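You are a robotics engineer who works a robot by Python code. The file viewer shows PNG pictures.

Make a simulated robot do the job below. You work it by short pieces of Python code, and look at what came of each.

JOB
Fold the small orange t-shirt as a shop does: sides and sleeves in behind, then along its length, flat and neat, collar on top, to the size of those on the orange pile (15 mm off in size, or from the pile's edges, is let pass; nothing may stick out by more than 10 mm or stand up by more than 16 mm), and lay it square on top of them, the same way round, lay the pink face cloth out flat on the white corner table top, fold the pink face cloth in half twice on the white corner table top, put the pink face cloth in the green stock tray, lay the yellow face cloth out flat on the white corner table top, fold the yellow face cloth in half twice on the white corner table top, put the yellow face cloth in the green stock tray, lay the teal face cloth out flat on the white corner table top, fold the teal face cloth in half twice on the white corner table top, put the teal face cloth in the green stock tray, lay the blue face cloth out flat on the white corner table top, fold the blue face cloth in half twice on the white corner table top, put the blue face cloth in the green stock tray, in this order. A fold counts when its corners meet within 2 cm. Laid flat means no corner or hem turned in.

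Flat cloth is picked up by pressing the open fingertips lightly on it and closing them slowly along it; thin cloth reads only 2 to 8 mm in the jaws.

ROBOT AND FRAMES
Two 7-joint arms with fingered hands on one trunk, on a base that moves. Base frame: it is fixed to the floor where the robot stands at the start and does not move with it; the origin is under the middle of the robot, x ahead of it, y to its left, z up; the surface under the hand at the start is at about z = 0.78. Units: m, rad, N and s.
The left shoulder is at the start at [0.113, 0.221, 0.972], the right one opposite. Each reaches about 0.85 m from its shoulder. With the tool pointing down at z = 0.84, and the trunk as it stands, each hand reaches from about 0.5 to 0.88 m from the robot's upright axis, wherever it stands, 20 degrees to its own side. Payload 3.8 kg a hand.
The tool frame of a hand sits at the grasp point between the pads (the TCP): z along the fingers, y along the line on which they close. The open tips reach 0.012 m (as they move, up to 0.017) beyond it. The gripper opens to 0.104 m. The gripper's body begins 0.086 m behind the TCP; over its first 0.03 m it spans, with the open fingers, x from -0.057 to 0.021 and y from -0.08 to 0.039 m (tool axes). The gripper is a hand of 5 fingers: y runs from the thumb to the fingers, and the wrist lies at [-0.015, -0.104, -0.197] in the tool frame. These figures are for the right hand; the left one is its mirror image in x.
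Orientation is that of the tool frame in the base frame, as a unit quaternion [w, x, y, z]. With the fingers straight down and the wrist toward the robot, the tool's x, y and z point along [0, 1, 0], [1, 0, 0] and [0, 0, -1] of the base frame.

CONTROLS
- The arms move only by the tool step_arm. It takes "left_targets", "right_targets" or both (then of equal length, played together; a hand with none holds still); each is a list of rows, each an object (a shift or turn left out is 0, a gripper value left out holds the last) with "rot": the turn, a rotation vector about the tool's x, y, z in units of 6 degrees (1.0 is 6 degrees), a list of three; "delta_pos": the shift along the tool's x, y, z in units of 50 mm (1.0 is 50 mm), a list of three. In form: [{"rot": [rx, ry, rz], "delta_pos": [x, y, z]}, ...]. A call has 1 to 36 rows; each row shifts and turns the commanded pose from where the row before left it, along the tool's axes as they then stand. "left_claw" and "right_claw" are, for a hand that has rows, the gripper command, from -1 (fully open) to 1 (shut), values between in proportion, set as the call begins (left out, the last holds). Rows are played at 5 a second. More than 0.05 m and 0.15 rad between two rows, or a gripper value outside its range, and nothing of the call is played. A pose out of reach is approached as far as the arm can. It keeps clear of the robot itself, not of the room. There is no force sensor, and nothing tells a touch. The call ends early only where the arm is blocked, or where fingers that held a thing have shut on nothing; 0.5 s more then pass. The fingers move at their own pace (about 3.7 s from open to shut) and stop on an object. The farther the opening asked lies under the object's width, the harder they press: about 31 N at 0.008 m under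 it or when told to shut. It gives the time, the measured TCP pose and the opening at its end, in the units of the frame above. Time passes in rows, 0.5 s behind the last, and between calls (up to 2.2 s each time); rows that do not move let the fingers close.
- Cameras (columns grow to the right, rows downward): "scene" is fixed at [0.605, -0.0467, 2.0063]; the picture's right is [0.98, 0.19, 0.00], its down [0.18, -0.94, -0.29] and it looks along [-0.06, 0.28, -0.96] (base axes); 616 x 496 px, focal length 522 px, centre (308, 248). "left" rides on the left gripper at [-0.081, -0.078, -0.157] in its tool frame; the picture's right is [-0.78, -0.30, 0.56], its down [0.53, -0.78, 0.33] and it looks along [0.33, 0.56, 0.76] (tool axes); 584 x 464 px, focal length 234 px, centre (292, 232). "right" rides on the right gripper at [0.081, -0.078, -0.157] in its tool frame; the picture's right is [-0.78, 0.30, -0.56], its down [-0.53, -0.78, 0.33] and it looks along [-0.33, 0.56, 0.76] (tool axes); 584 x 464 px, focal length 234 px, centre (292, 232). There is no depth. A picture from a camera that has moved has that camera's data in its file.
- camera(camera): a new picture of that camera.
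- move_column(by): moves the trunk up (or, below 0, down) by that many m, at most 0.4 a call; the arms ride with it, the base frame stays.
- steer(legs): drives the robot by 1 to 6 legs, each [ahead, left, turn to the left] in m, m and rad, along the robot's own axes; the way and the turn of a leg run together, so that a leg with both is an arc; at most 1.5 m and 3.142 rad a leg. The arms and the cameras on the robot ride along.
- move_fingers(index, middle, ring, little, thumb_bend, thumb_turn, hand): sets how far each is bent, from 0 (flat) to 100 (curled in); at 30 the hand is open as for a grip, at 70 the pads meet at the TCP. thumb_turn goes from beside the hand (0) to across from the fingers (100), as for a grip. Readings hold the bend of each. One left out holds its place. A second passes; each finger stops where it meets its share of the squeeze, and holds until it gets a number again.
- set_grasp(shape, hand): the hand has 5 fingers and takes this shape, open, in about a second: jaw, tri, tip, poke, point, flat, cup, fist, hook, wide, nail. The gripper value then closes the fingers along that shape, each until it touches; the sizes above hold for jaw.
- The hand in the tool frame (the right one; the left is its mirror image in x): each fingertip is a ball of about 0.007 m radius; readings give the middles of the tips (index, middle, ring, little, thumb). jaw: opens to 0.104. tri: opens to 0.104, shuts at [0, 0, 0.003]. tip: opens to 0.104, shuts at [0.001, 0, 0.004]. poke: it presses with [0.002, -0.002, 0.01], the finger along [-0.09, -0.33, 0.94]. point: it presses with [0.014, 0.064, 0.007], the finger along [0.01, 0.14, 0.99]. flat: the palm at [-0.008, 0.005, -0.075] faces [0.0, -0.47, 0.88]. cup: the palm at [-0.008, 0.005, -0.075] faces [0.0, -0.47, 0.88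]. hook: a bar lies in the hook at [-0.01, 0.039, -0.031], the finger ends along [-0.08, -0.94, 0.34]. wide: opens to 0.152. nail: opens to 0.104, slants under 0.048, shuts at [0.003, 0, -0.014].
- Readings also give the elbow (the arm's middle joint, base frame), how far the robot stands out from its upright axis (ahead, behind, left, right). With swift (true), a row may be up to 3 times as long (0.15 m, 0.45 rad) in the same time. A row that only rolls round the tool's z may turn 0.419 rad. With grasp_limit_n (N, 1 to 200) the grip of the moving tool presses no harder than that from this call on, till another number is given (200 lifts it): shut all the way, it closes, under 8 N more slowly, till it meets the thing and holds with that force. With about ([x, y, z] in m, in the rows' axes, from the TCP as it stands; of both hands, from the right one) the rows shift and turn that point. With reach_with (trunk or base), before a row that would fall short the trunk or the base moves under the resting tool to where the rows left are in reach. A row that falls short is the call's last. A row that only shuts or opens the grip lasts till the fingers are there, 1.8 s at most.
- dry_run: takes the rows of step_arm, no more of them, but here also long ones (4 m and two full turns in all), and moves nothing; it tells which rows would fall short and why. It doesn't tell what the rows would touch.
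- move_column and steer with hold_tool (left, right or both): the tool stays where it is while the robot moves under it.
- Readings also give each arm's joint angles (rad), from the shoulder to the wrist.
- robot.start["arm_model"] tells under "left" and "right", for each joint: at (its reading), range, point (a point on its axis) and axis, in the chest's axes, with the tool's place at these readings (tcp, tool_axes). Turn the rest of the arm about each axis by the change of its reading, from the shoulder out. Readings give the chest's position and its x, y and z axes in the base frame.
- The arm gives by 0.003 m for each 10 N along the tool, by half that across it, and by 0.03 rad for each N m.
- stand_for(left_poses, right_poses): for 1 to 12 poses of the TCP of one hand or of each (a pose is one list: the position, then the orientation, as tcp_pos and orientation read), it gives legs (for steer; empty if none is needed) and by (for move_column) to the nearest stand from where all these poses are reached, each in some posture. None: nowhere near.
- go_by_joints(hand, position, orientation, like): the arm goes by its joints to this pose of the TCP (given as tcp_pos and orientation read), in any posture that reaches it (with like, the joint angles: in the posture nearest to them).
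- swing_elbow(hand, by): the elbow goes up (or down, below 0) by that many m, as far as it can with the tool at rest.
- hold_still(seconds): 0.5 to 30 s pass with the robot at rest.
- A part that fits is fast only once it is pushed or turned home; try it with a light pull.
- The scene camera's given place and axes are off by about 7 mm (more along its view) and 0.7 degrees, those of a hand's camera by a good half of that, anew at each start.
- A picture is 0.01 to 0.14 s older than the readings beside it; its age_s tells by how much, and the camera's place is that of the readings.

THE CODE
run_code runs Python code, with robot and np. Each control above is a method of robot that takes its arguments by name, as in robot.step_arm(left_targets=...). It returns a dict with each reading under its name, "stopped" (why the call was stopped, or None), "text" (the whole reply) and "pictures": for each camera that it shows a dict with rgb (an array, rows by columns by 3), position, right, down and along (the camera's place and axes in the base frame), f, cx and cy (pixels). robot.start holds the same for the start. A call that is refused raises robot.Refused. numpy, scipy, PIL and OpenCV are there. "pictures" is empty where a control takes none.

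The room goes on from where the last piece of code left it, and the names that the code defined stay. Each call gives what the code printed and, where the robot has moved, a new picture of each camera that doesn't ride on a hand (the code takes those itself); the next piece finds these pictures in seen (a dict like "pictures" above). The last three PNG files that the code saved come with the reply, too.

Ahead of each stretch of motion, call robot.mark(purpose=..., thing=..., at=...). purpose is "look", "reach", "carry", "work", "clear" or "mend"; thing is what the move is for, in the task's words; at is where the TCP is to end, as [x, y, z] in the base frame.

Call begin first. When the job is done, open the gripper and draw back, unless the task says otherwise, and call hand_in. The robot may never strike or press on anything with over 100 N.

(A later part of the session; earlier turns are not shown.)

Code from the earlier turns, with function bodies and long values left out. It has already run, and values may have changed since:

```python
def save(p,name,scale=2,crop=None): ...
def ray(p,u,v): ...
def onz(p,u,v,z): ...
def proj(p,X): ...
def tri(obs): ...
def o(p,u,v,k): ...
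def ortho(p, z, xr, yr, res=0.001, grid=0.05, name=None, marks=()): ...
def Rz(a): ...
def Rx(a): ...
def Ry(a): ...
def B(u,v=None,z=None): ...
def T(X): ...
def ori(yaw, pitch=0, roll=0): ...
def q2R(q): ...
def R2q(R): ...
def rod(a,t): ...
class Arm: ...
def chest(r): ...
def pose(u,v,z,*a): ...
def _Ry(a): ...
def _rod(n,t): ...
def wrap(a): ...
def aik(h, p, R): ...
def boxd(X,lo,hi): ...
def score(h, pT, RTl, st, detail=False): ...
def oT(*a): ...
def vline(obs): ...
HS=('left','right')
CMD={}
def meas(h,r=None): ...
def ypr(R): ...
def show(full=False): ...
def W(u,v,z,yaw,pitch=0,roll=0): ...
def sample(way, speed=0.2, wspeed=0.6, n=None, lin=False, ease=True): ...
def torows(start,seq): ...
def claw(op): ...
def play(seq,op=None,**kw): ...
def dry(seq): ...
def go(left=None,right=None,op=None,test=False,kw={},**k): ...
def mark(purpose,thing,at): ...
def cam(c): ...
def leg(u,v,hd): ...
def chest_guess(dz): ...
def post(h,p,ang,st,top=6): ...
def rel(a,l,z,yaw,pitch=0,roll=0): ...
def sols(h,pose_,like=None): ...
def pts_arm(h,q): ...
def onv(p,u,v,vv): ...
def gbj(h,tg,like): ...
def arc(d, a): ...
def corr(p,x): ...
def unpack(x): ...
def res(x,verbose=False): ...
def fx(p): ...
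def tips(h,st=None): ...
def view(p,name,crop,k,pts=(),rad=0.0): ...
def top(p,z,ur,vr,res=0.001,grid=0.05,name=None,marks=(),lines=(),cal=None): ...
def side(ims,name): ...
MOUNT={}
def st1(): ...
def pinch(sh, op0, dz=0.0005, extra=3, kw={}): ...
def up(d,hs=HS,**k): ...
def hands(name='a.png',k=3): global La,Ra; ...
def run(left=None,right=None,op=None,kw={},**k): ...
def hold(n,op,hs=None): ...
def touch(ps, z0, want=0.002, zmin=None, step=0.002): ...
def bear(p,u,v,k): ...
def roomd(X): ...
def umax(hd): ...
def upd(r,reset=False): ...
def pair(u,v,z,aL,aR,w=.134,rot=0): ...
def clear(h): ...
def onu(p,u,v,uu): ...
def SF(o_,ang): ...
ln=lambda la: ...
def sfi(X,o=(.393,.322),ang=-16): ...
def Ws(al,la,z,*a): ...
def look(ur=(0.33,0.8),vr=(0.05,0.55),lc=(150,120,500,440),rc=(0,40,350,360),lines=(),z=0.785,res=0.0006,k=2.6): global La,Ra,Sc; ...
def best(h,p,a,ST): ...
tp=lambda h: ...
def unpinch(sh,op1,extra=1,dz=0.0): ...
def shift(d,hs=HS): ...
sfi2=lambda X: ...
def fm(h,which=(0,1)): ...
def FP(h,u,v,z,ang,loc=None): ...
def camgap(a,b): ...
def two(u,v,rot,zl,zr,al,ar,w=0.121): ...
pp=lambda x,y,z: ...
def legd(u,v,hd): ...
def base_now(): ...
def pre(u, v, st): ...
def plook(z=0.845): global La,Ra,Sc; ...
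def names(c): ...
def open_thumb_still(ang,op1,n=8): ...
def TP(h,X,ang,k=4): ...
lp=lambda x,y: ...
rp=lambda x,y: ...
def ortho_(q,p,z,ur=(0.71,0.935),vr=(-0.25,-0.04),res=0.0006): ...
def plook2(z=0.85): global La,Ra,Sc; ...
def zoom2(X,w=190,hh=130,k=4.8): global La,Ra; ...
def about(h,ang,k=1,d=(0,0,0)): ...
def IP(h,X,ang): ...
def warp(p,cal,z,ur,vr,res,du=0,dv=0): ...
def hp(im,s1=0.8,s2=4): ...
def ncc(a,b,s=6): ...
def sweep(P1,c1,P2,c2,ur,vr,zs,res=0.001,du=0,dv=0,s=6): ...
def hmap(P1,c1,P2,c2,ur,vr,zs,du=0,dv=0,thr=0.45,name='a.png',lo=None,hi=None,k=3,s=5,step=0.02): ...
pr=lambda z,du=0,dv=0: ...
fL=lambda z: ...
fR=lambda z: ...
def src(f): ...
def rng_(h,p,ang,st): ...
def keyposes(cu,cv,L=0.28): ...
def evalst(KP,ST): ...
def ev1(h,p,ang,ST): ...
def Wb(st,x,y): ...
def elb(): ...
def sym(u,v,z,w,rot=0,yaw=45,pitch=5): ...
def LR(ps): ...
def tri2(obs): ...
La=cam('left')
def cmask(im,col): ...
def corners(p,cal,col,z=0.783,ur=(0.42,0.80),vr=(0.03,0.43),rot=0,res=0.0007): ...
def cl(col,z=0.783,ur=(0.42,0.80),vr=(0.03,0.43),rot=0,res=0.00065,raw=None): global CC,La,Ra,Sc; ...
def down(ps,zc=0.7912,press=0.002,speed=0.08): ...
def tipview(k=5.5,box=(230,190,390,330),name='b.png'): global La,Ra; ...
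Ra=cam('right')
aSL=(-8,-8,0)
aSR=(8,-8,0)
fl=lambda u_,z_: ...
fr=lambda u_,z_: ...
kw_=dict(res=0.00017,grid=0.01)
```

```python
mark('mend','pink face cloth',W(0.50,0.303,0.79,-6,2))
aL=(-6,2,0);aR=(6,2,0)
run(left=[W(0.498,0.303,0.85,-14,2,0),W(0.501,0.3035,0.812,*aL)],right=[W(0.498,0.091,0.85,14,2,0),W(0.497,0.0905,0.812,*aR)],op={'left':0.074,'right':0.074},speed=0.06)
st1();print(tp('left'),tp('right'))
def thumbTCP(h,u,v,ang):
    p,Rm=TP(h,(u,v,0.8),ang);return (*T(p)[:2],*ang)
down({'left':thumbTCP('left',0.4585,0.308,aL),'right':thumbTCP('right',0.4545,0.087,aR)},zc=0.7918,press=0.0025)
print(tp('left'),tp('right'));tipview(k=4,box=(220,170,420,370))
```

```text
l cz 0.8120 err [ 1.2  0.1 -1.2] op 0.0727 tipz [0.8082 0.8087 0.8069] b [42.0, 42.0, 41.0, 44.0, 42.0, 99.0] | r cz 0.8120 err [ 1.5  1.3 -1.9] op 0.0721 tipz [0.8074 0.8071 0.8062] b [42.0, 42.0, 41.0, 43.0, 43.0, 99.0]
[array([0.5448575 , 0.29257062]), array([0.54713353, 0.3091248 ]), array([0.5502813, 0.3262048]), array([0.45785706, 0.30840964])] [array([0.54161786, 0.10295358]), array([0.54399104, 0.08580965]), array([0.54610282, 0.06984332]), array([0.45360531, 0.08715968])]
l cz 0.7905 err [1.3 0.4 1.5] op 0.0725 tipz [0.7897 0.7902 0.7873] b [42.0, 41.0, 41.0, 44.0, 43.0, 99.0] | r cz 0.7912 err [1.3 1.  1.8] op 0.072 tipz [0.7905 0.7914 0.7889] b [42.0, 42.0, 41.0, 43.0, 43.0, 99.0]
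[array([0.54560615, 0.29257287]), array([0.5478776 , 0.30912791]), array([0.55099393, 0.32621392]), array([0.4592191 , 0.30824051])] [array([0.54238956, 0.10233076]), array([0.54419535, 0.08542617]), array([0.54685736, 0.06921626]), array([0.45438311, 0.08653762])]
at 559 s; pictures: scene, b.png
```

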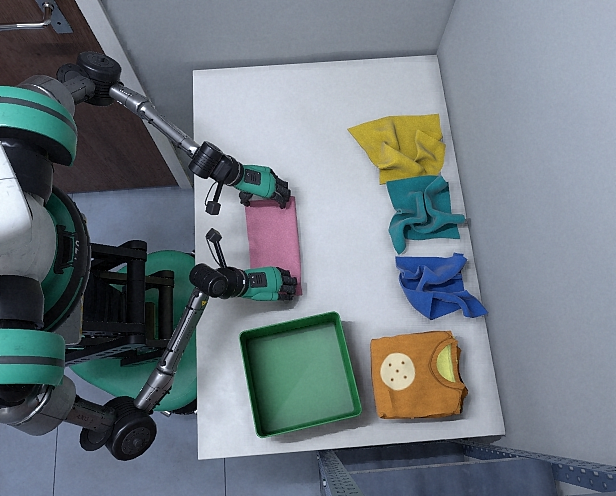

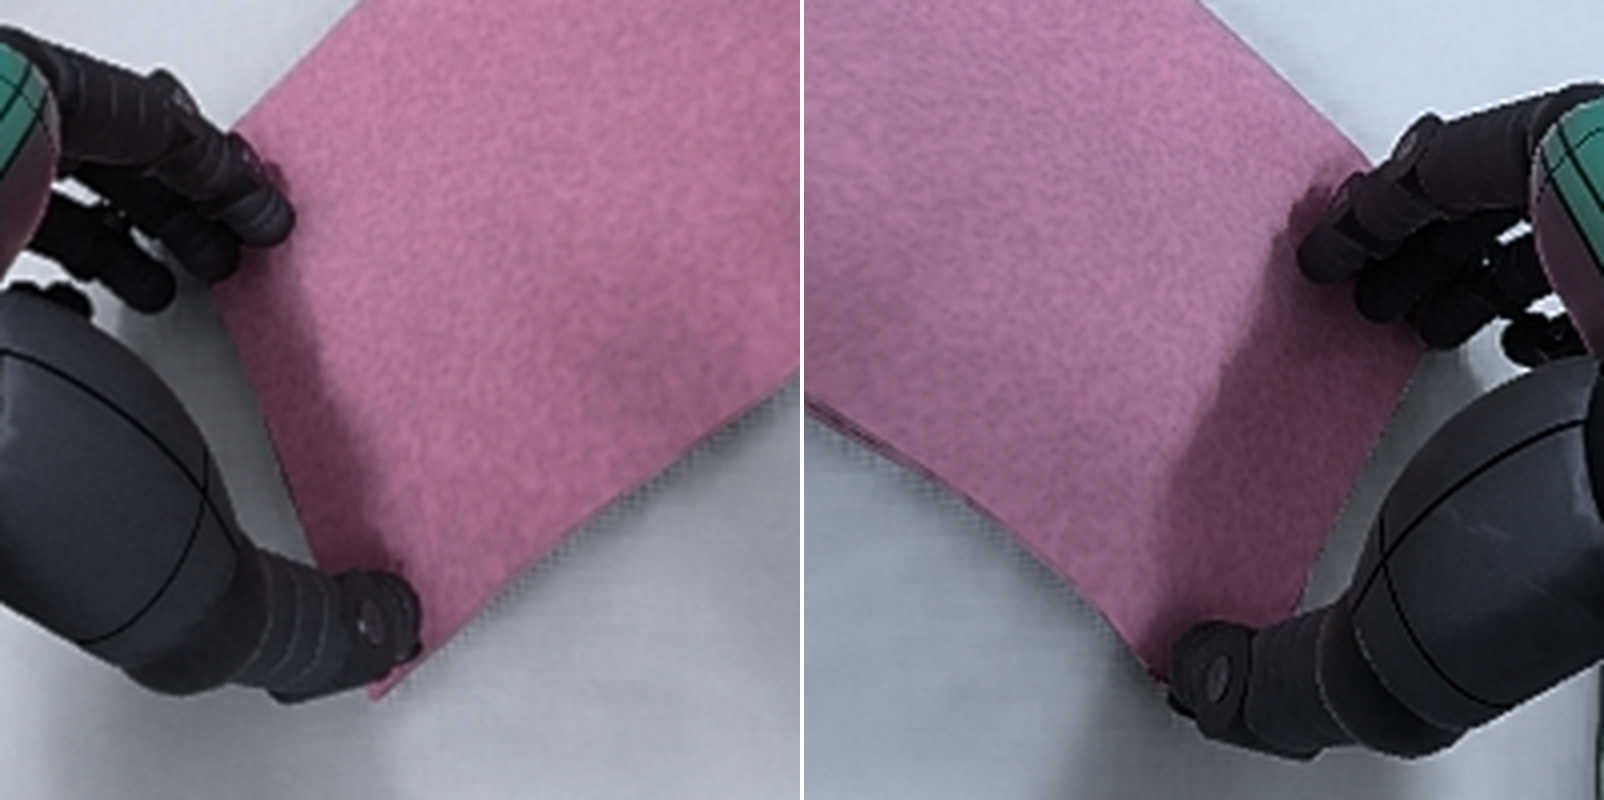

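```python
for h in HS: upd(robot.move_fingers(hand=h,thumb_bend=53))
st1();print(tp('left'),tp('right'));tipview(k=4,box=(220,170,420,370))
```

```text
l cz 0.7905 err [1.2 0.  1.4] op 0.0607 tipz [0.7896 0.7906 0.7885] b [41.0, 41.0, 41.0, 44.0, 50.0, 99.0] | r cz 0.7912 err [1.8 1.3 2. ] op 0.0522 tipz [0.7901 0.7911 0.7895] b [46.0, 46.0, 47.0, 48.0, 50.0, 100.0]
[array([0.54549925, 0.29218742]), array([0.54959866, 0.30905034]), array([0.55088703, 0.32582847]), array([0.47138754, 0.30452289])] [array([0.53565536, 0.10071838]), array([0.53838792, 0.0849236 ]), array([0.53996448, 0.06869753]), array([0.47000742, 0.09008437])]
at 561 s; pictures: scene, b.png
```

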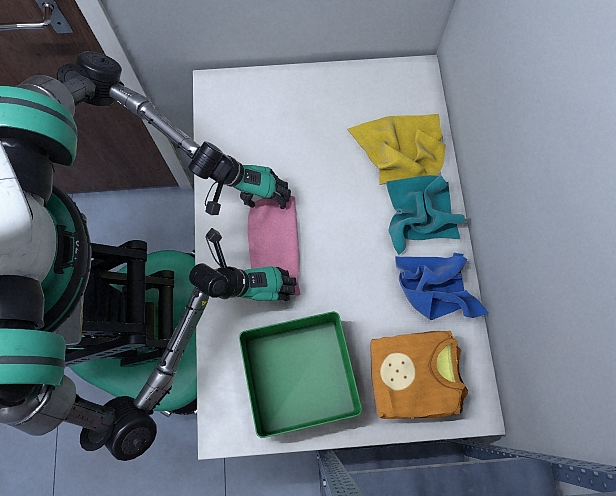

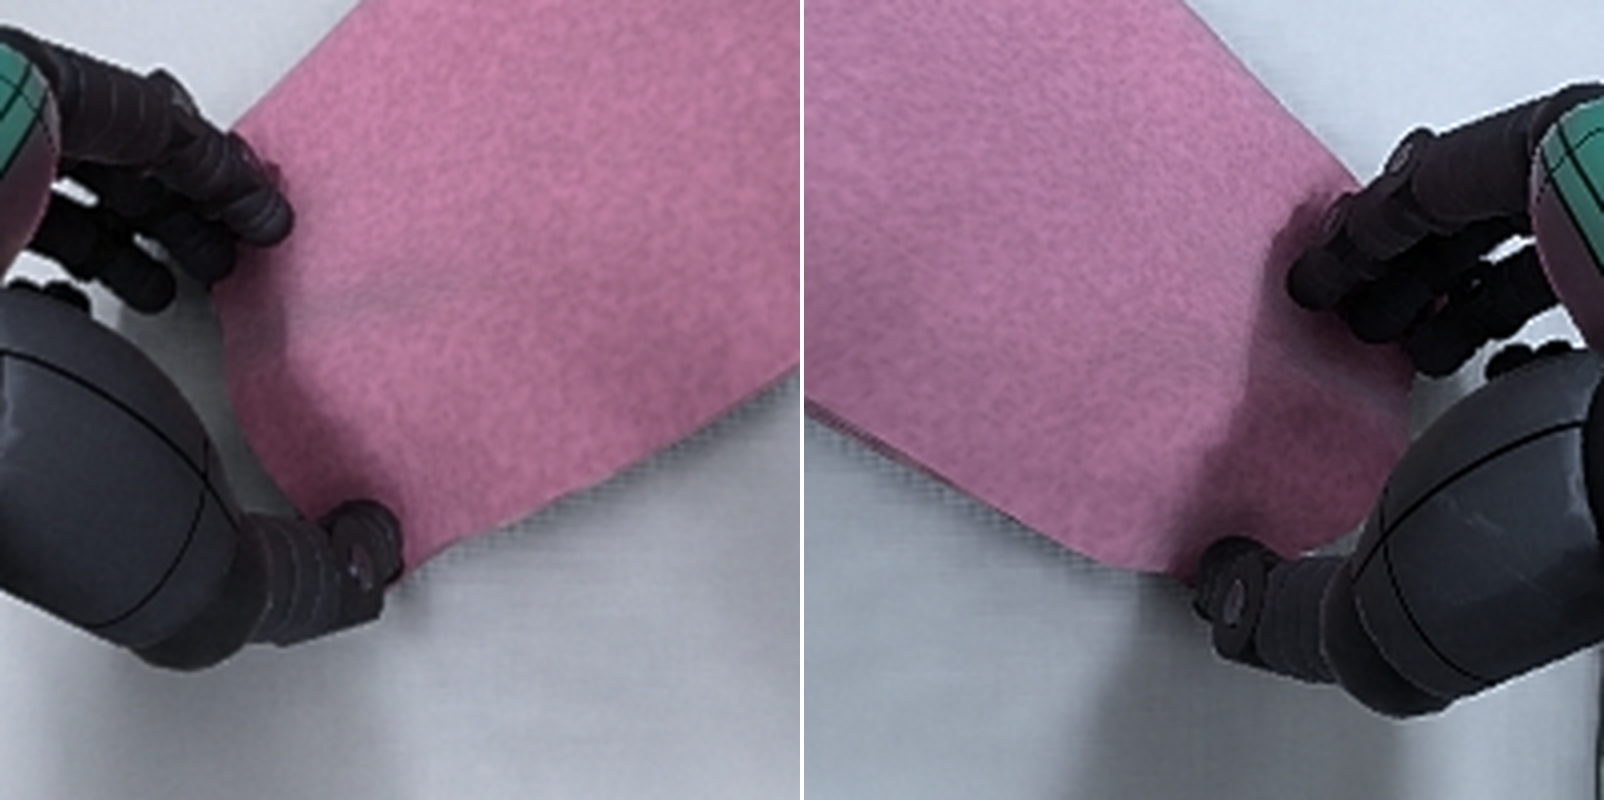

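```python
upd(robot.move_fingers(hand='left',index=29,middle=29,ring=29,little=29))
upd(robot.move_fingers(hand='right',index=29,middle=29,ring=29,little=29))
st1();print(tp('left'),tp('right'));tipview(k=4,box=(220,170,420,370),name='c.png')
run(left=[W(0.50,0.304,0.82,*aL),W(0.50,0.30,0.88,-25,0,0)],right=[W(0.497,0.09,0.82,*aR),W(0.50,0.09,0.88,25,0,0)],speed=0.12)
La=cam('left');Ra=cam('right')
side([top(La,0.782,(0.43,0.53),(0.28,0.35),cal=MOUNT['left'],**kw_),top(Ra,0.782,(0.43,0.53),(0.28,0.35),cal=MOUNT['right'],**kw_),top(La,0.782,(0.43,0.53),(0.045,0.115),cal=MOUNT['left'],**kw_),top(Ra,0.782,(0.43,0.53),(0.045,0.115),cal=MOUNT['right'],**kw_)],'a.png')
tipview(k=2.4,box=(200,60,560,380))
```

```text
l cz 0.7905 err [0.8 0.1 1.2] op 0.069 tipz [0.7897 0.7903 0.7883] b [35.0, 29.0, 28.0, 43.0, 52.0, 99.0] | r cz 0.7912 err [1.  1.2 1.5] op 0.0694 tipz [0.7919 0.7912 0.7887] b [34.0, 29.0, 32.0, 43.0, 49.0, 100.0]
[array([0.5544569 , 0.29149242]), array([0.56527786, 0.30802773]), array([0.56812622, 0.32412683]), array([0.4709715 , 0.30453832])] [array([0.55294406, 0.10337757]), array([0.55960784, 0.0869068 ]), array([0.55938925, 0.07017974]), array([0.4697737 , 0.08902174])]
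at 565 s; pictures: scene, c.png, a.png, b.png
```

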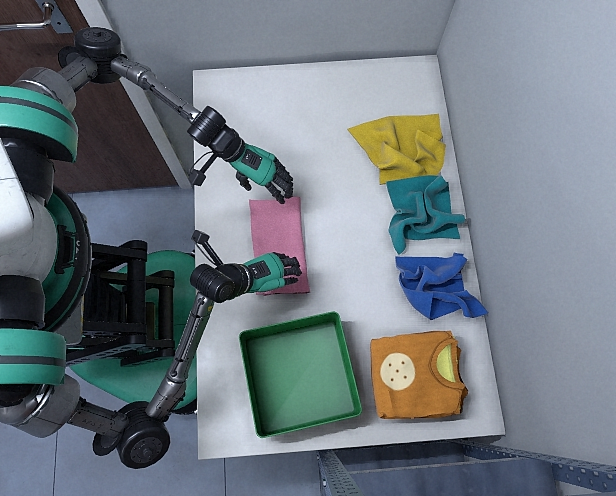

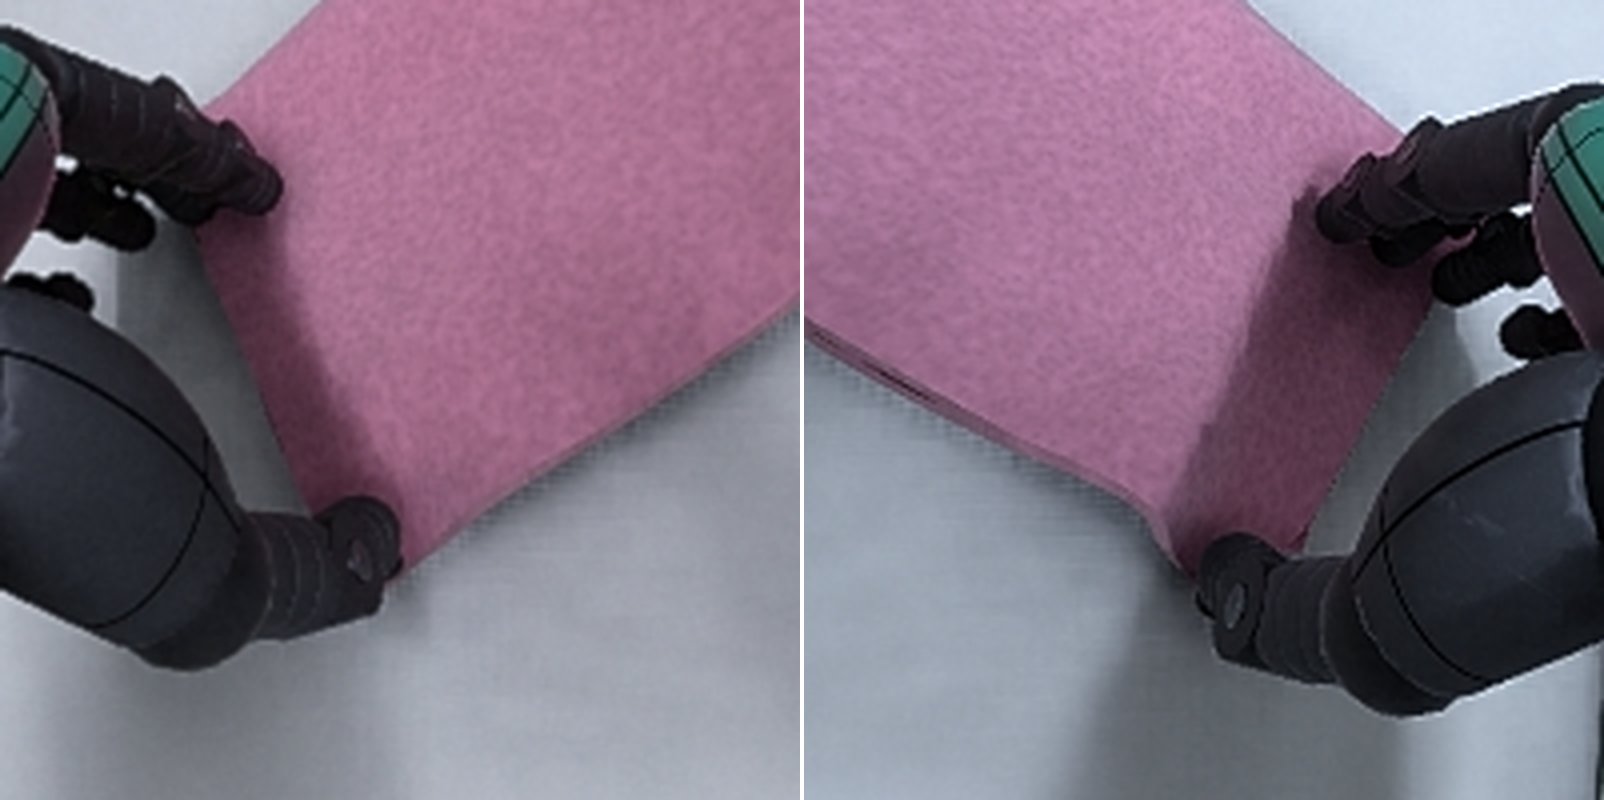

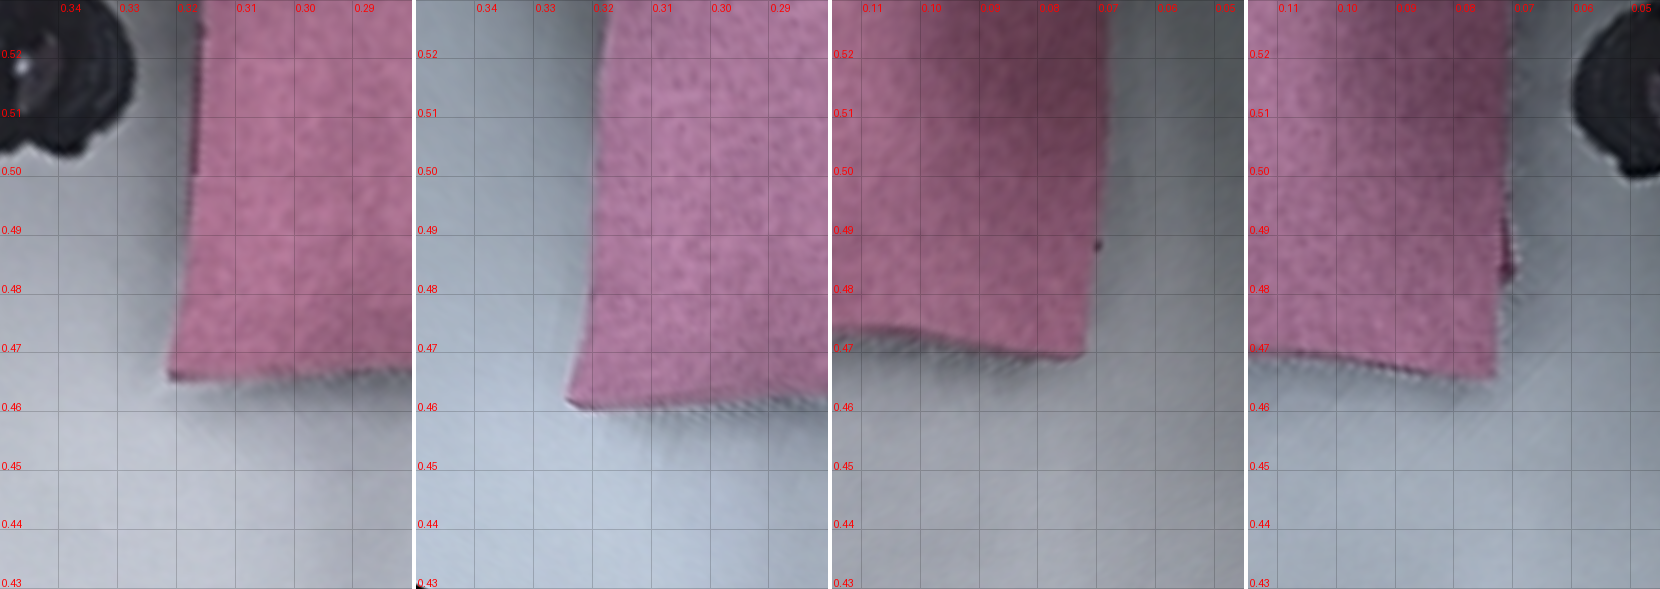

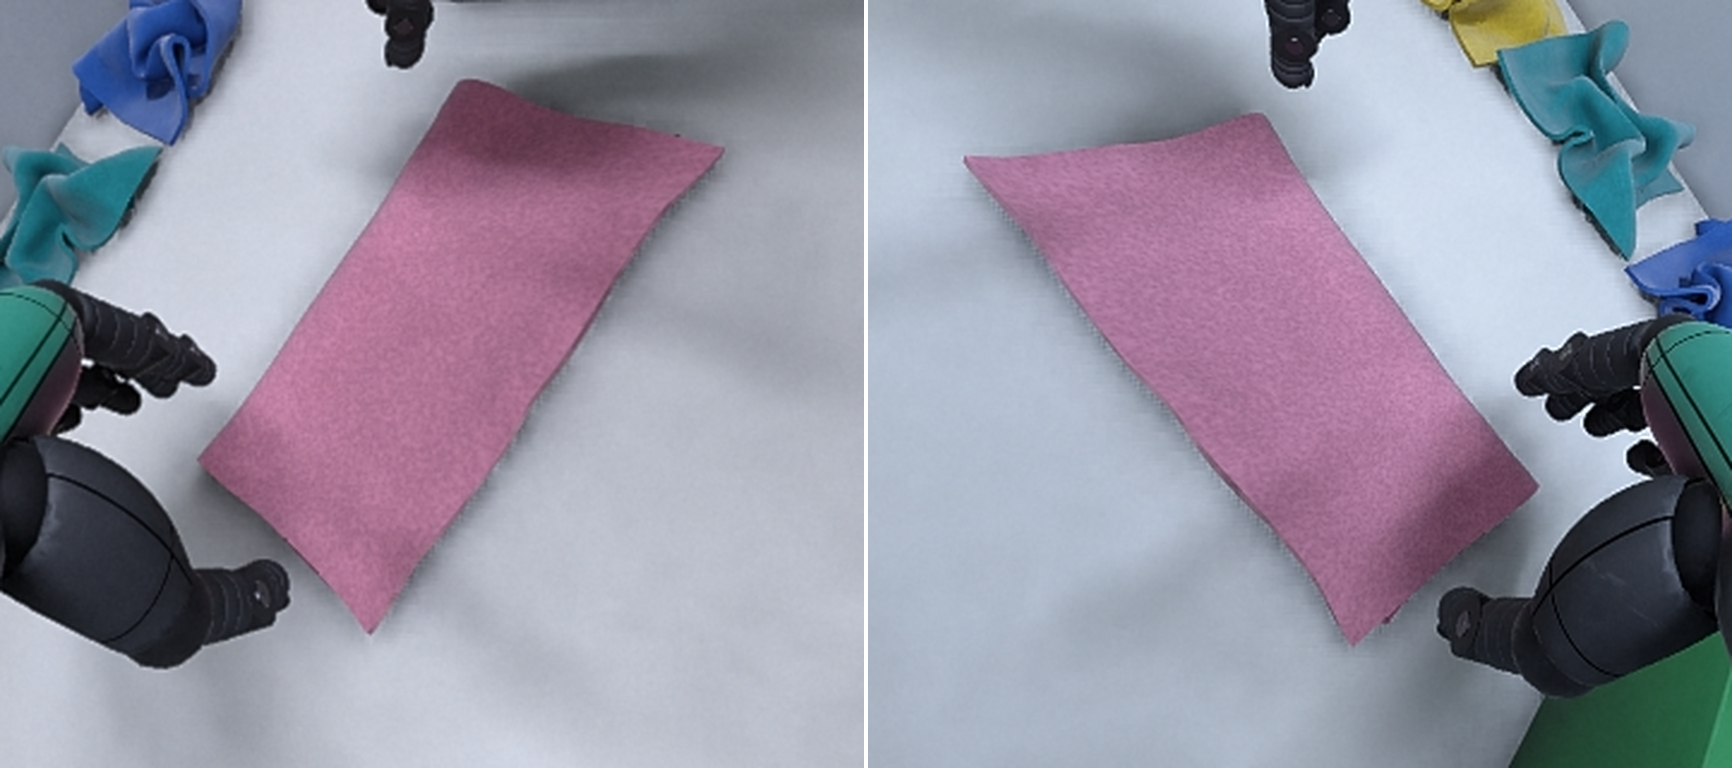

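```python
cl('pink',z=0.787,ur=(0.44,0.65),vr=(0.04,0.36),res=0.0005)
aL=(-8,-3,0);aR=(8,-3,0)
mark('mend','pink face cloth',W(0.575,0.30,0.79,*aL))
run(left=[W(0.55,0.298,0.86,-14,-2,0),W(0.574,0.296,0.825,*aL)],right=[W(0.55,0.094,0.86,14,-2,0),W(0.58,0.094,0.825,*aR)],op={'left':0.036,'right':0.036},speed=0.07)
st1();print(tp('left'),tp('right'))
La=cam('left');Ra=cam('right');kw2=dict(res=0.00025,grid=0.01)
side([top(La,0.787,(0.52,0.63),(0.23,0.34),cal=MOUNT['left'],**kw2),top(Ra,0.787,(0.52,0.63),(0.05,0.16),cal=MOUNT['right'],**kw2)],'b.png')
```

```text
L nl,nr,fr,fl [[0.464, 0.32], [0.468, 0.075], [0.6, 0.06], [0.597, 0.314]]
R nl,nr,fr,fl [[0.461, 0.32], [0.465, 0.074], [0.596, 0.068], [0.59, 0.318]]
S nl,nr,fr,fl [[0.464, 0.315], [0.471, 0.073], [0.596, 0.067], [0.592, 0.313]]
l cz 0.8250 err [ 1.4  0.8 -1.5] op 0.0367 tipz [0.818  0.818  0.8226] b [56.0, 57.0, 56.0, 56.0, 56.0, 100.0] | r cz 0.8250 err [ 1.   1.5 -1.6] op 0.0357 tipz [0.8177 0.8175 0.8215] b [56.0, 56.0, 56.0, 56.0, 56.0, 100.0]
[array([0.59919902, 0.28761719]), array([0.60156958, 0.3040473 ]), array([0.60469579, 0.32149178]), array([0.54956165, 0.30013161])] [array([0.60492592, 0.10466018]), array([0.60777635, 0.0878943 ]), array([0.6092328 , 0.07142766]), array([0.55523778, 0.09130102])]
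at 568 s; pictures: scene, a.png, b.png
```

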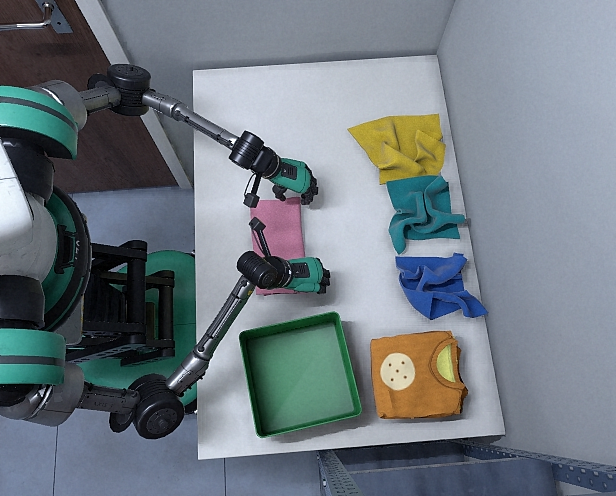

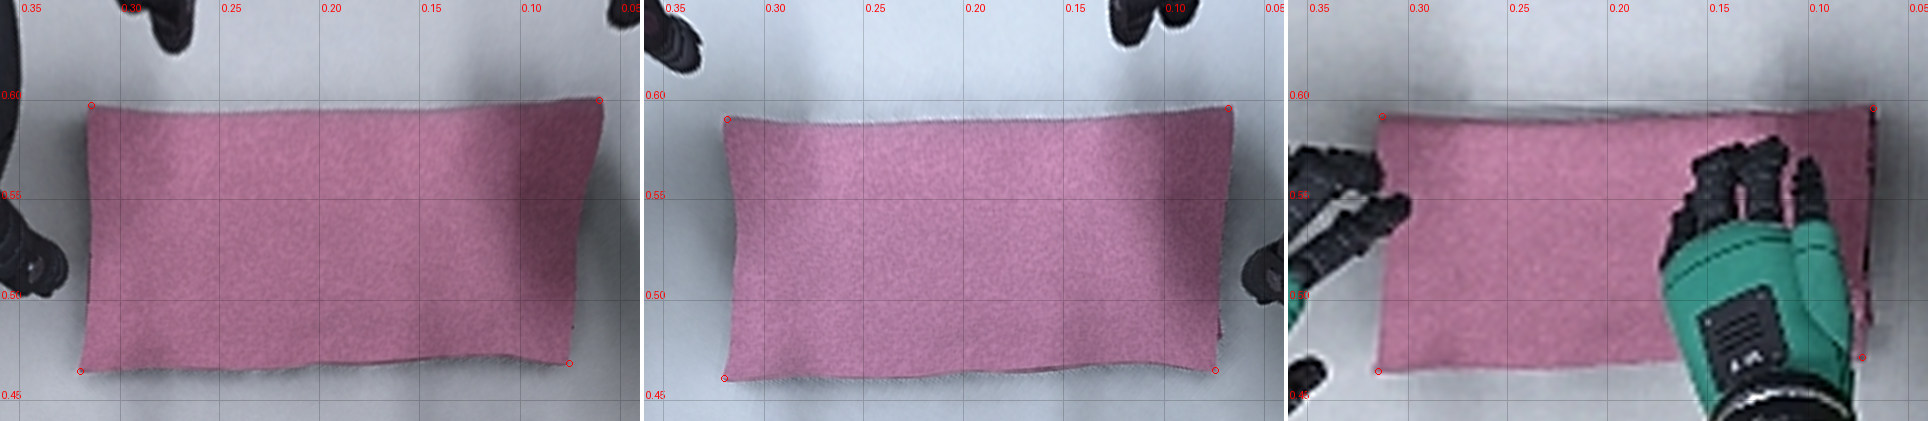

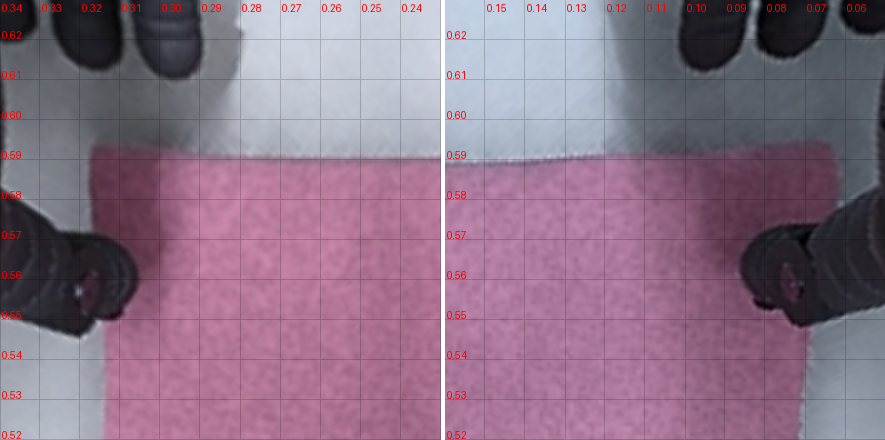

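```python
down({'left':(0.575,0.294,*aL),'right':(0.5755,0.097,*aR)},zc=0.7912,press=0.002)
pinch({'left':-1,'right':-1},0.036,dz=0.0005,kw=dict(grasp_limit_n=15))
st1();tipview(name='a.png')
run(**shift([[0,0,0.012],[-0.004,0,0.04]]),speed=0.1)
st1();tipview(k=3.6,box=(230,130,470,350));print(T(CMD['left'][0]),T(CMD['right'][0]))
```

```text
l cz 0.7907 err [1.6 0.3 0.5] op 0.037 tipz [0.7857 0.7858 0.7902] b [56.0, 57.0, 56.0, 56.0, 55.0, 100.0] | r cz 0.7908 err [1.4 1.1 1.1] op 0.036 tipz [0.7863 0.786  0.79  ] b [56.0, 56.0, 56.0, 56.0, 56.0, 100.0]
l cz 0.7912 err [ 1.  -1.3  1.7] op 0.0 tipz [0.7871 0.7873 0.79  ] b [68.0, 70.0, 72.0, 72.0, 69.0, 100.0] | r cz 0.7913 err [0.4 3.2 2.6] op 0.0 tipz [0.7903 0.7897 0.7902] b [70.0, 71.0, 72.0, 72.0, 68.0, 100.0]
l cz 0.8312 err [ 1.5 -0.1 -1.8] op 0.0 tipz [0.8243 0.8238 0.8266] b [68.0, 70.0, 72.0, 72.0, 69.0, 100.0] | r cz 0.8313 err [ 1.4  2.  -1. ] op 0.0 tipz [0.8267 0.8262 0.8275] b [69.0, 71.0, 72.0, 72.0, 69.0, 100.0]
[0.55321195 0.29548336 0.8312    ] [0.55420478 0.0931833  0.8313    ]
at 572 s; pictures: scene, a.png, b.png
```

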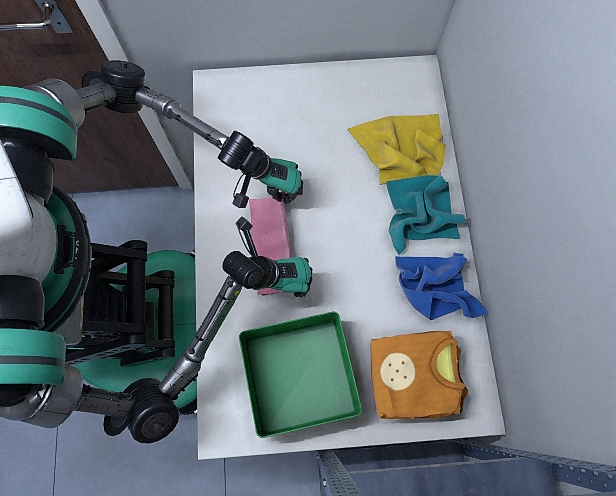

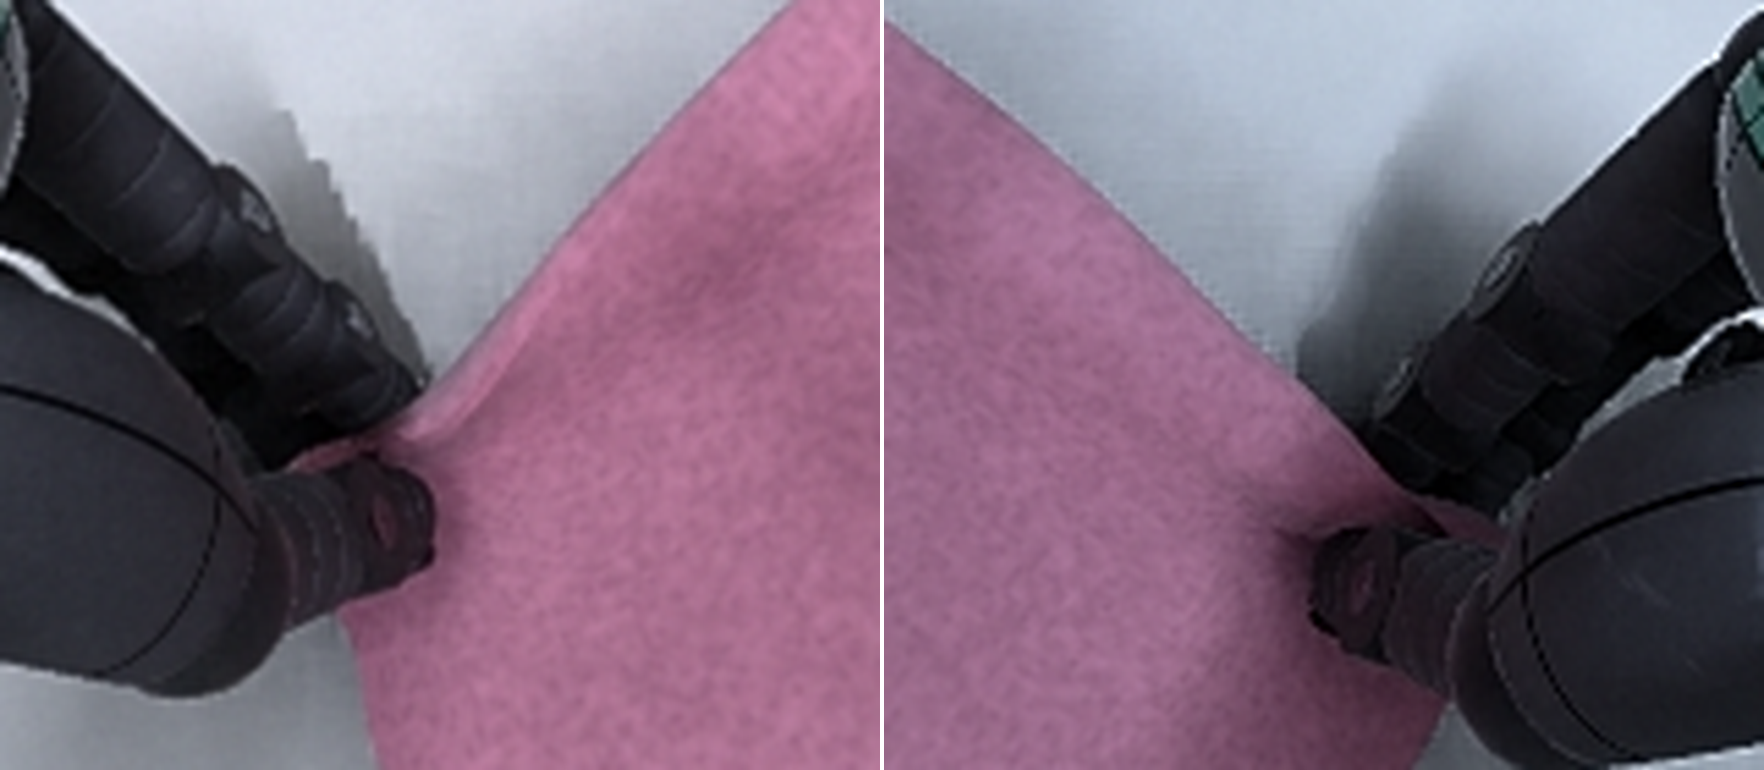

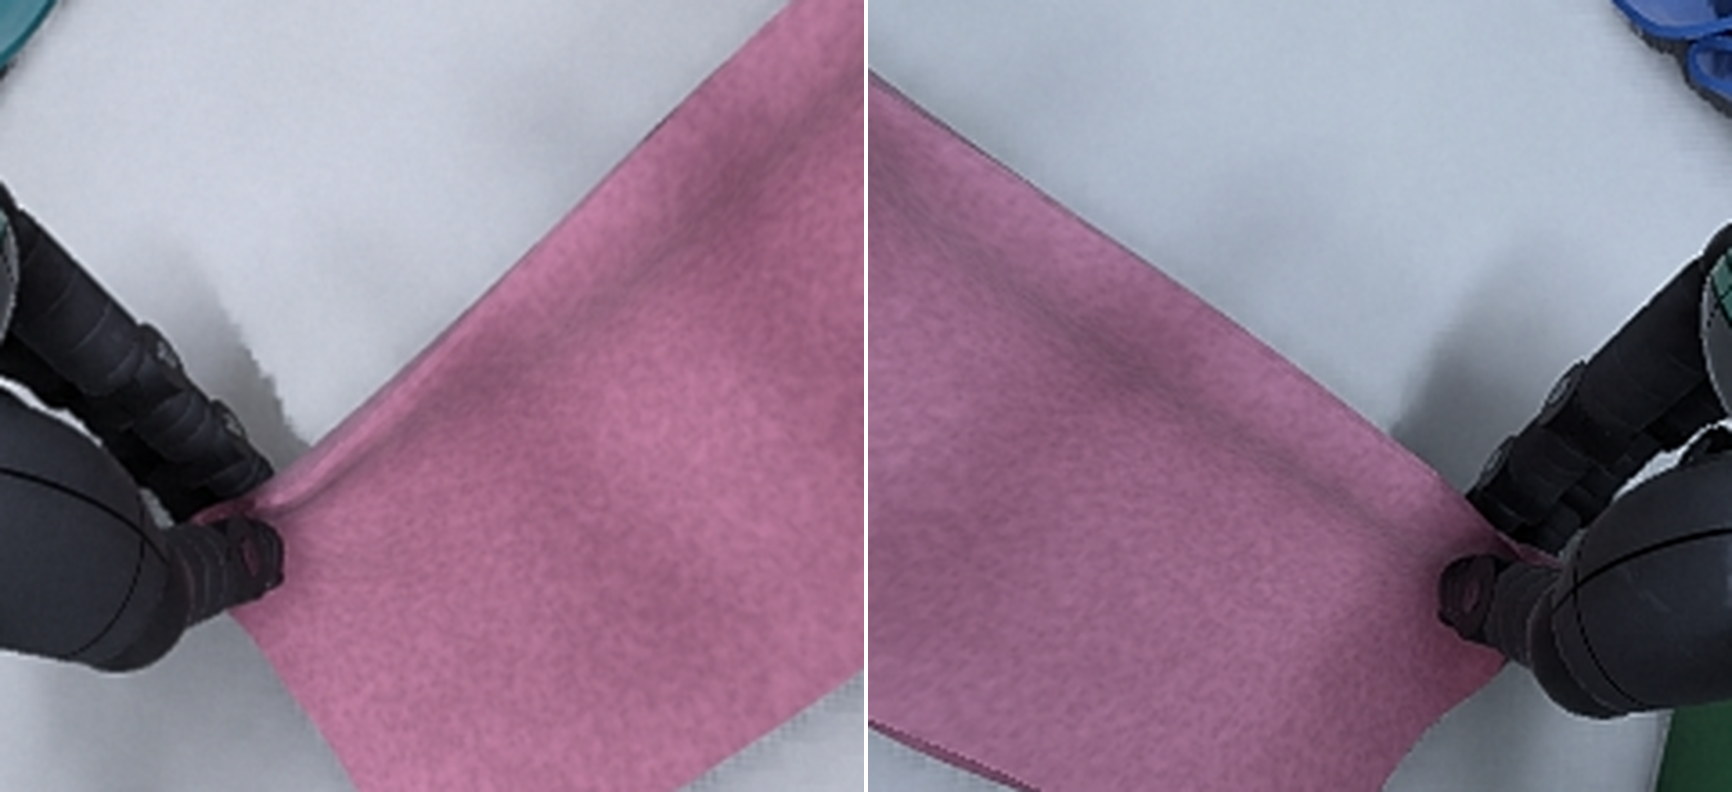

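```python
def both(u_,z_,p_,vl=0.2955,vr_=0.093,yw=8,du=0.001): return W(u_,vl,z_,-yw,p_,0),W(u_+du,vr_,z_,yw,p_,0)
run(**LR([both(0.565,0.875,0),both(0.61,0.905,5),both(0.645,0.905,8)]),speed=0.13)
st1();tipview(k=2.6,box=(230,130,584,440))
```

```text
l cz 0.9050 err [ 1.3 -0.2 -1.1] op 0.0 tipz [0.8998 0.8992 0.898 ] b [67.0, 70.0, 72.0, 72.0, 69.0, 100.0] | r cz 0.9050 err [ 1.7  1.8 -1.5] op 0.0 tipz [0.9007 0.9003 0.8984] b [69.0, 70.0, 72.0, 72.0, 69.0, 100.0]
at 574 s; pictures: scene, b.png
```

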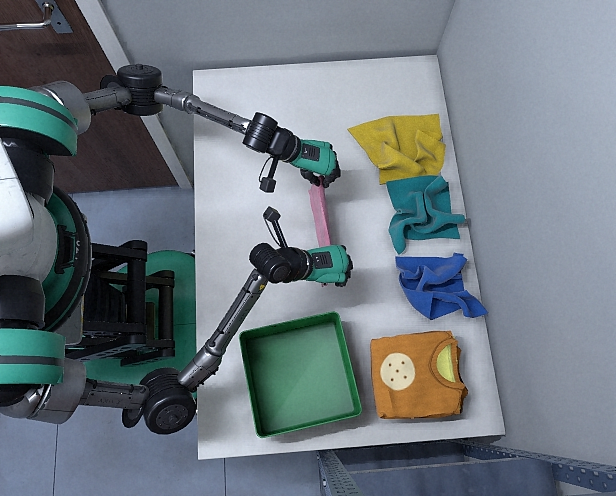

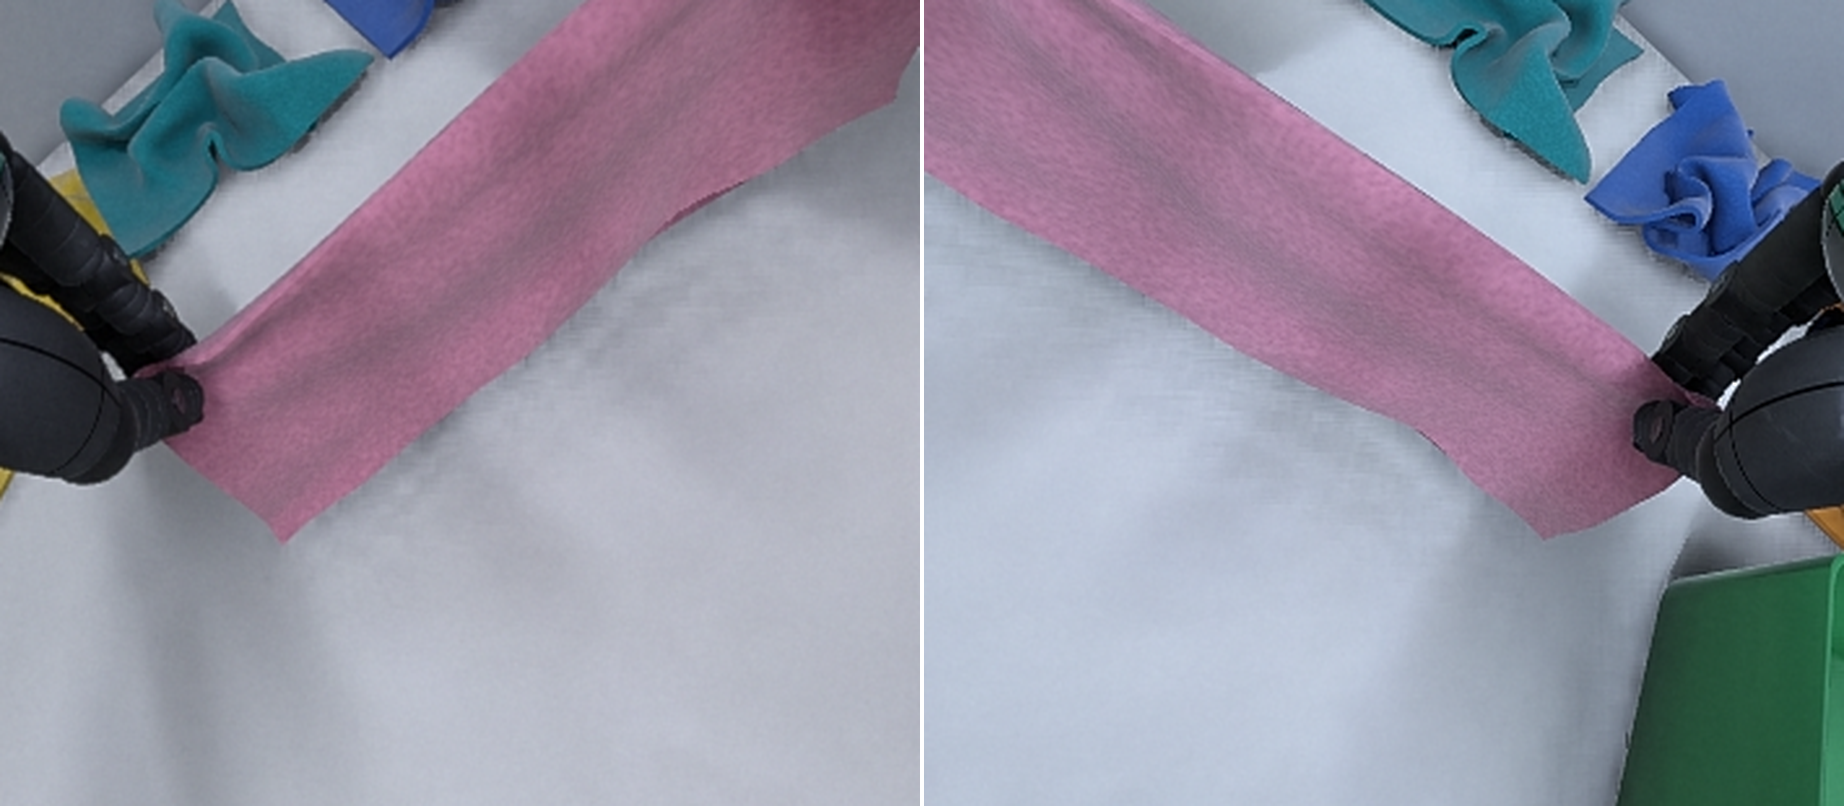

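```python
run(**LR([both(0.645,0.878,8),both(0.615,0.868,10),both(0.58,0.85,14),both(0.548,0.825,18),both(0.522,0.803,20)]),speed=0.1)
st1();tipview(k=2.6,box=(230,60,584,370))
```

```text
l cz 0.8030 err [ 0.6 -0.3 -0.2] op 0.0 tipz [0.8    0.7992 0.7956] b [67.0, 70.0, 72.0, 72.0, 69.0, 100.0] | r cz 0.8030 err [ 1.   1.7 -0.7] op 0.0 tipz [0.8002 0.8004 0.796 ] b [68.0, 70.0, 72.0, 72.0, 69.0, 100.0]
at 577 s; pictures: scene, b.png
```

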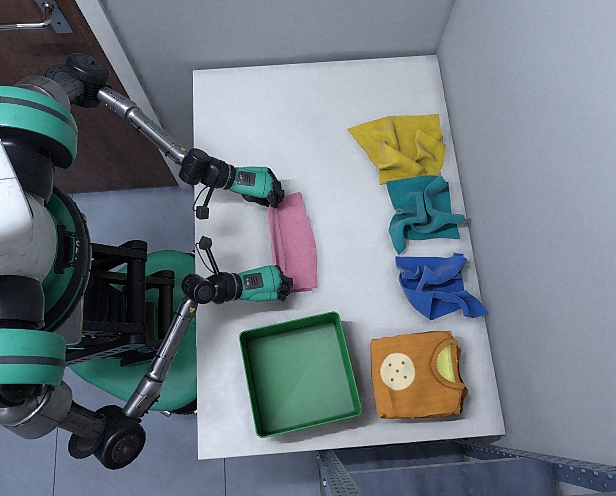

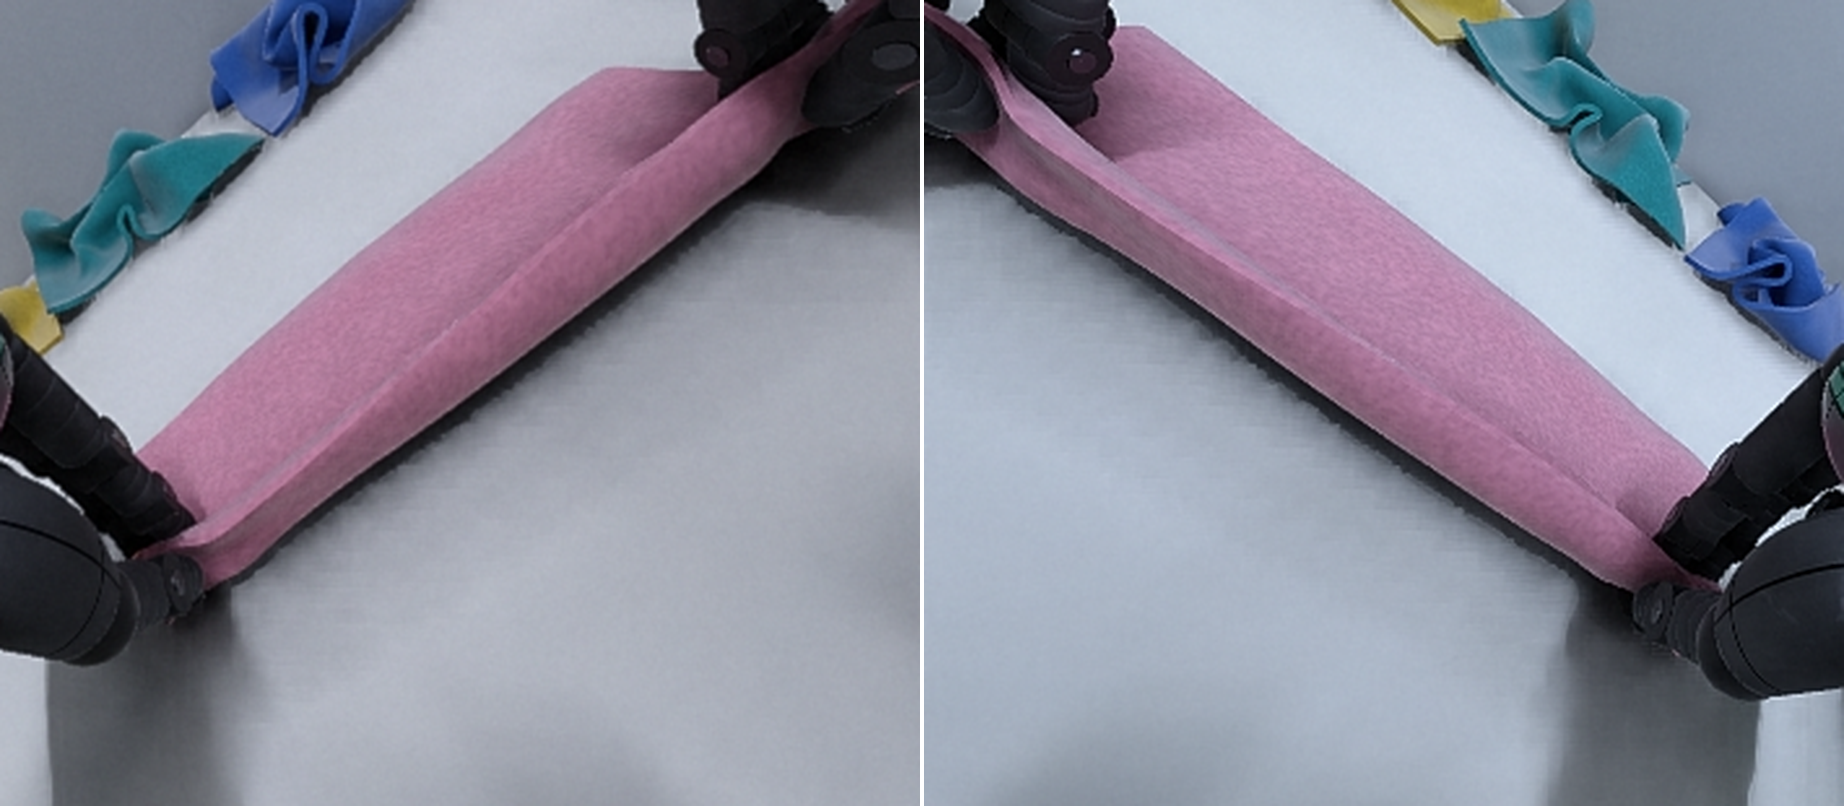

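```python
Sc=cam('scene');kw2=dict(res=0.00045,grid=0.02)
side([top(Sc,0.785,(0.48,0.66),(0.04,0.36),**kw2),top(La,0.785,(0.48,0.66),(0.04,0.36),cal=MOUNT['left'],**kw2)],'a.png')
view(Sc,'b.png',(250,175,340,310),8)
```

```text
at 577 s; pictures: a.png, b.png
```

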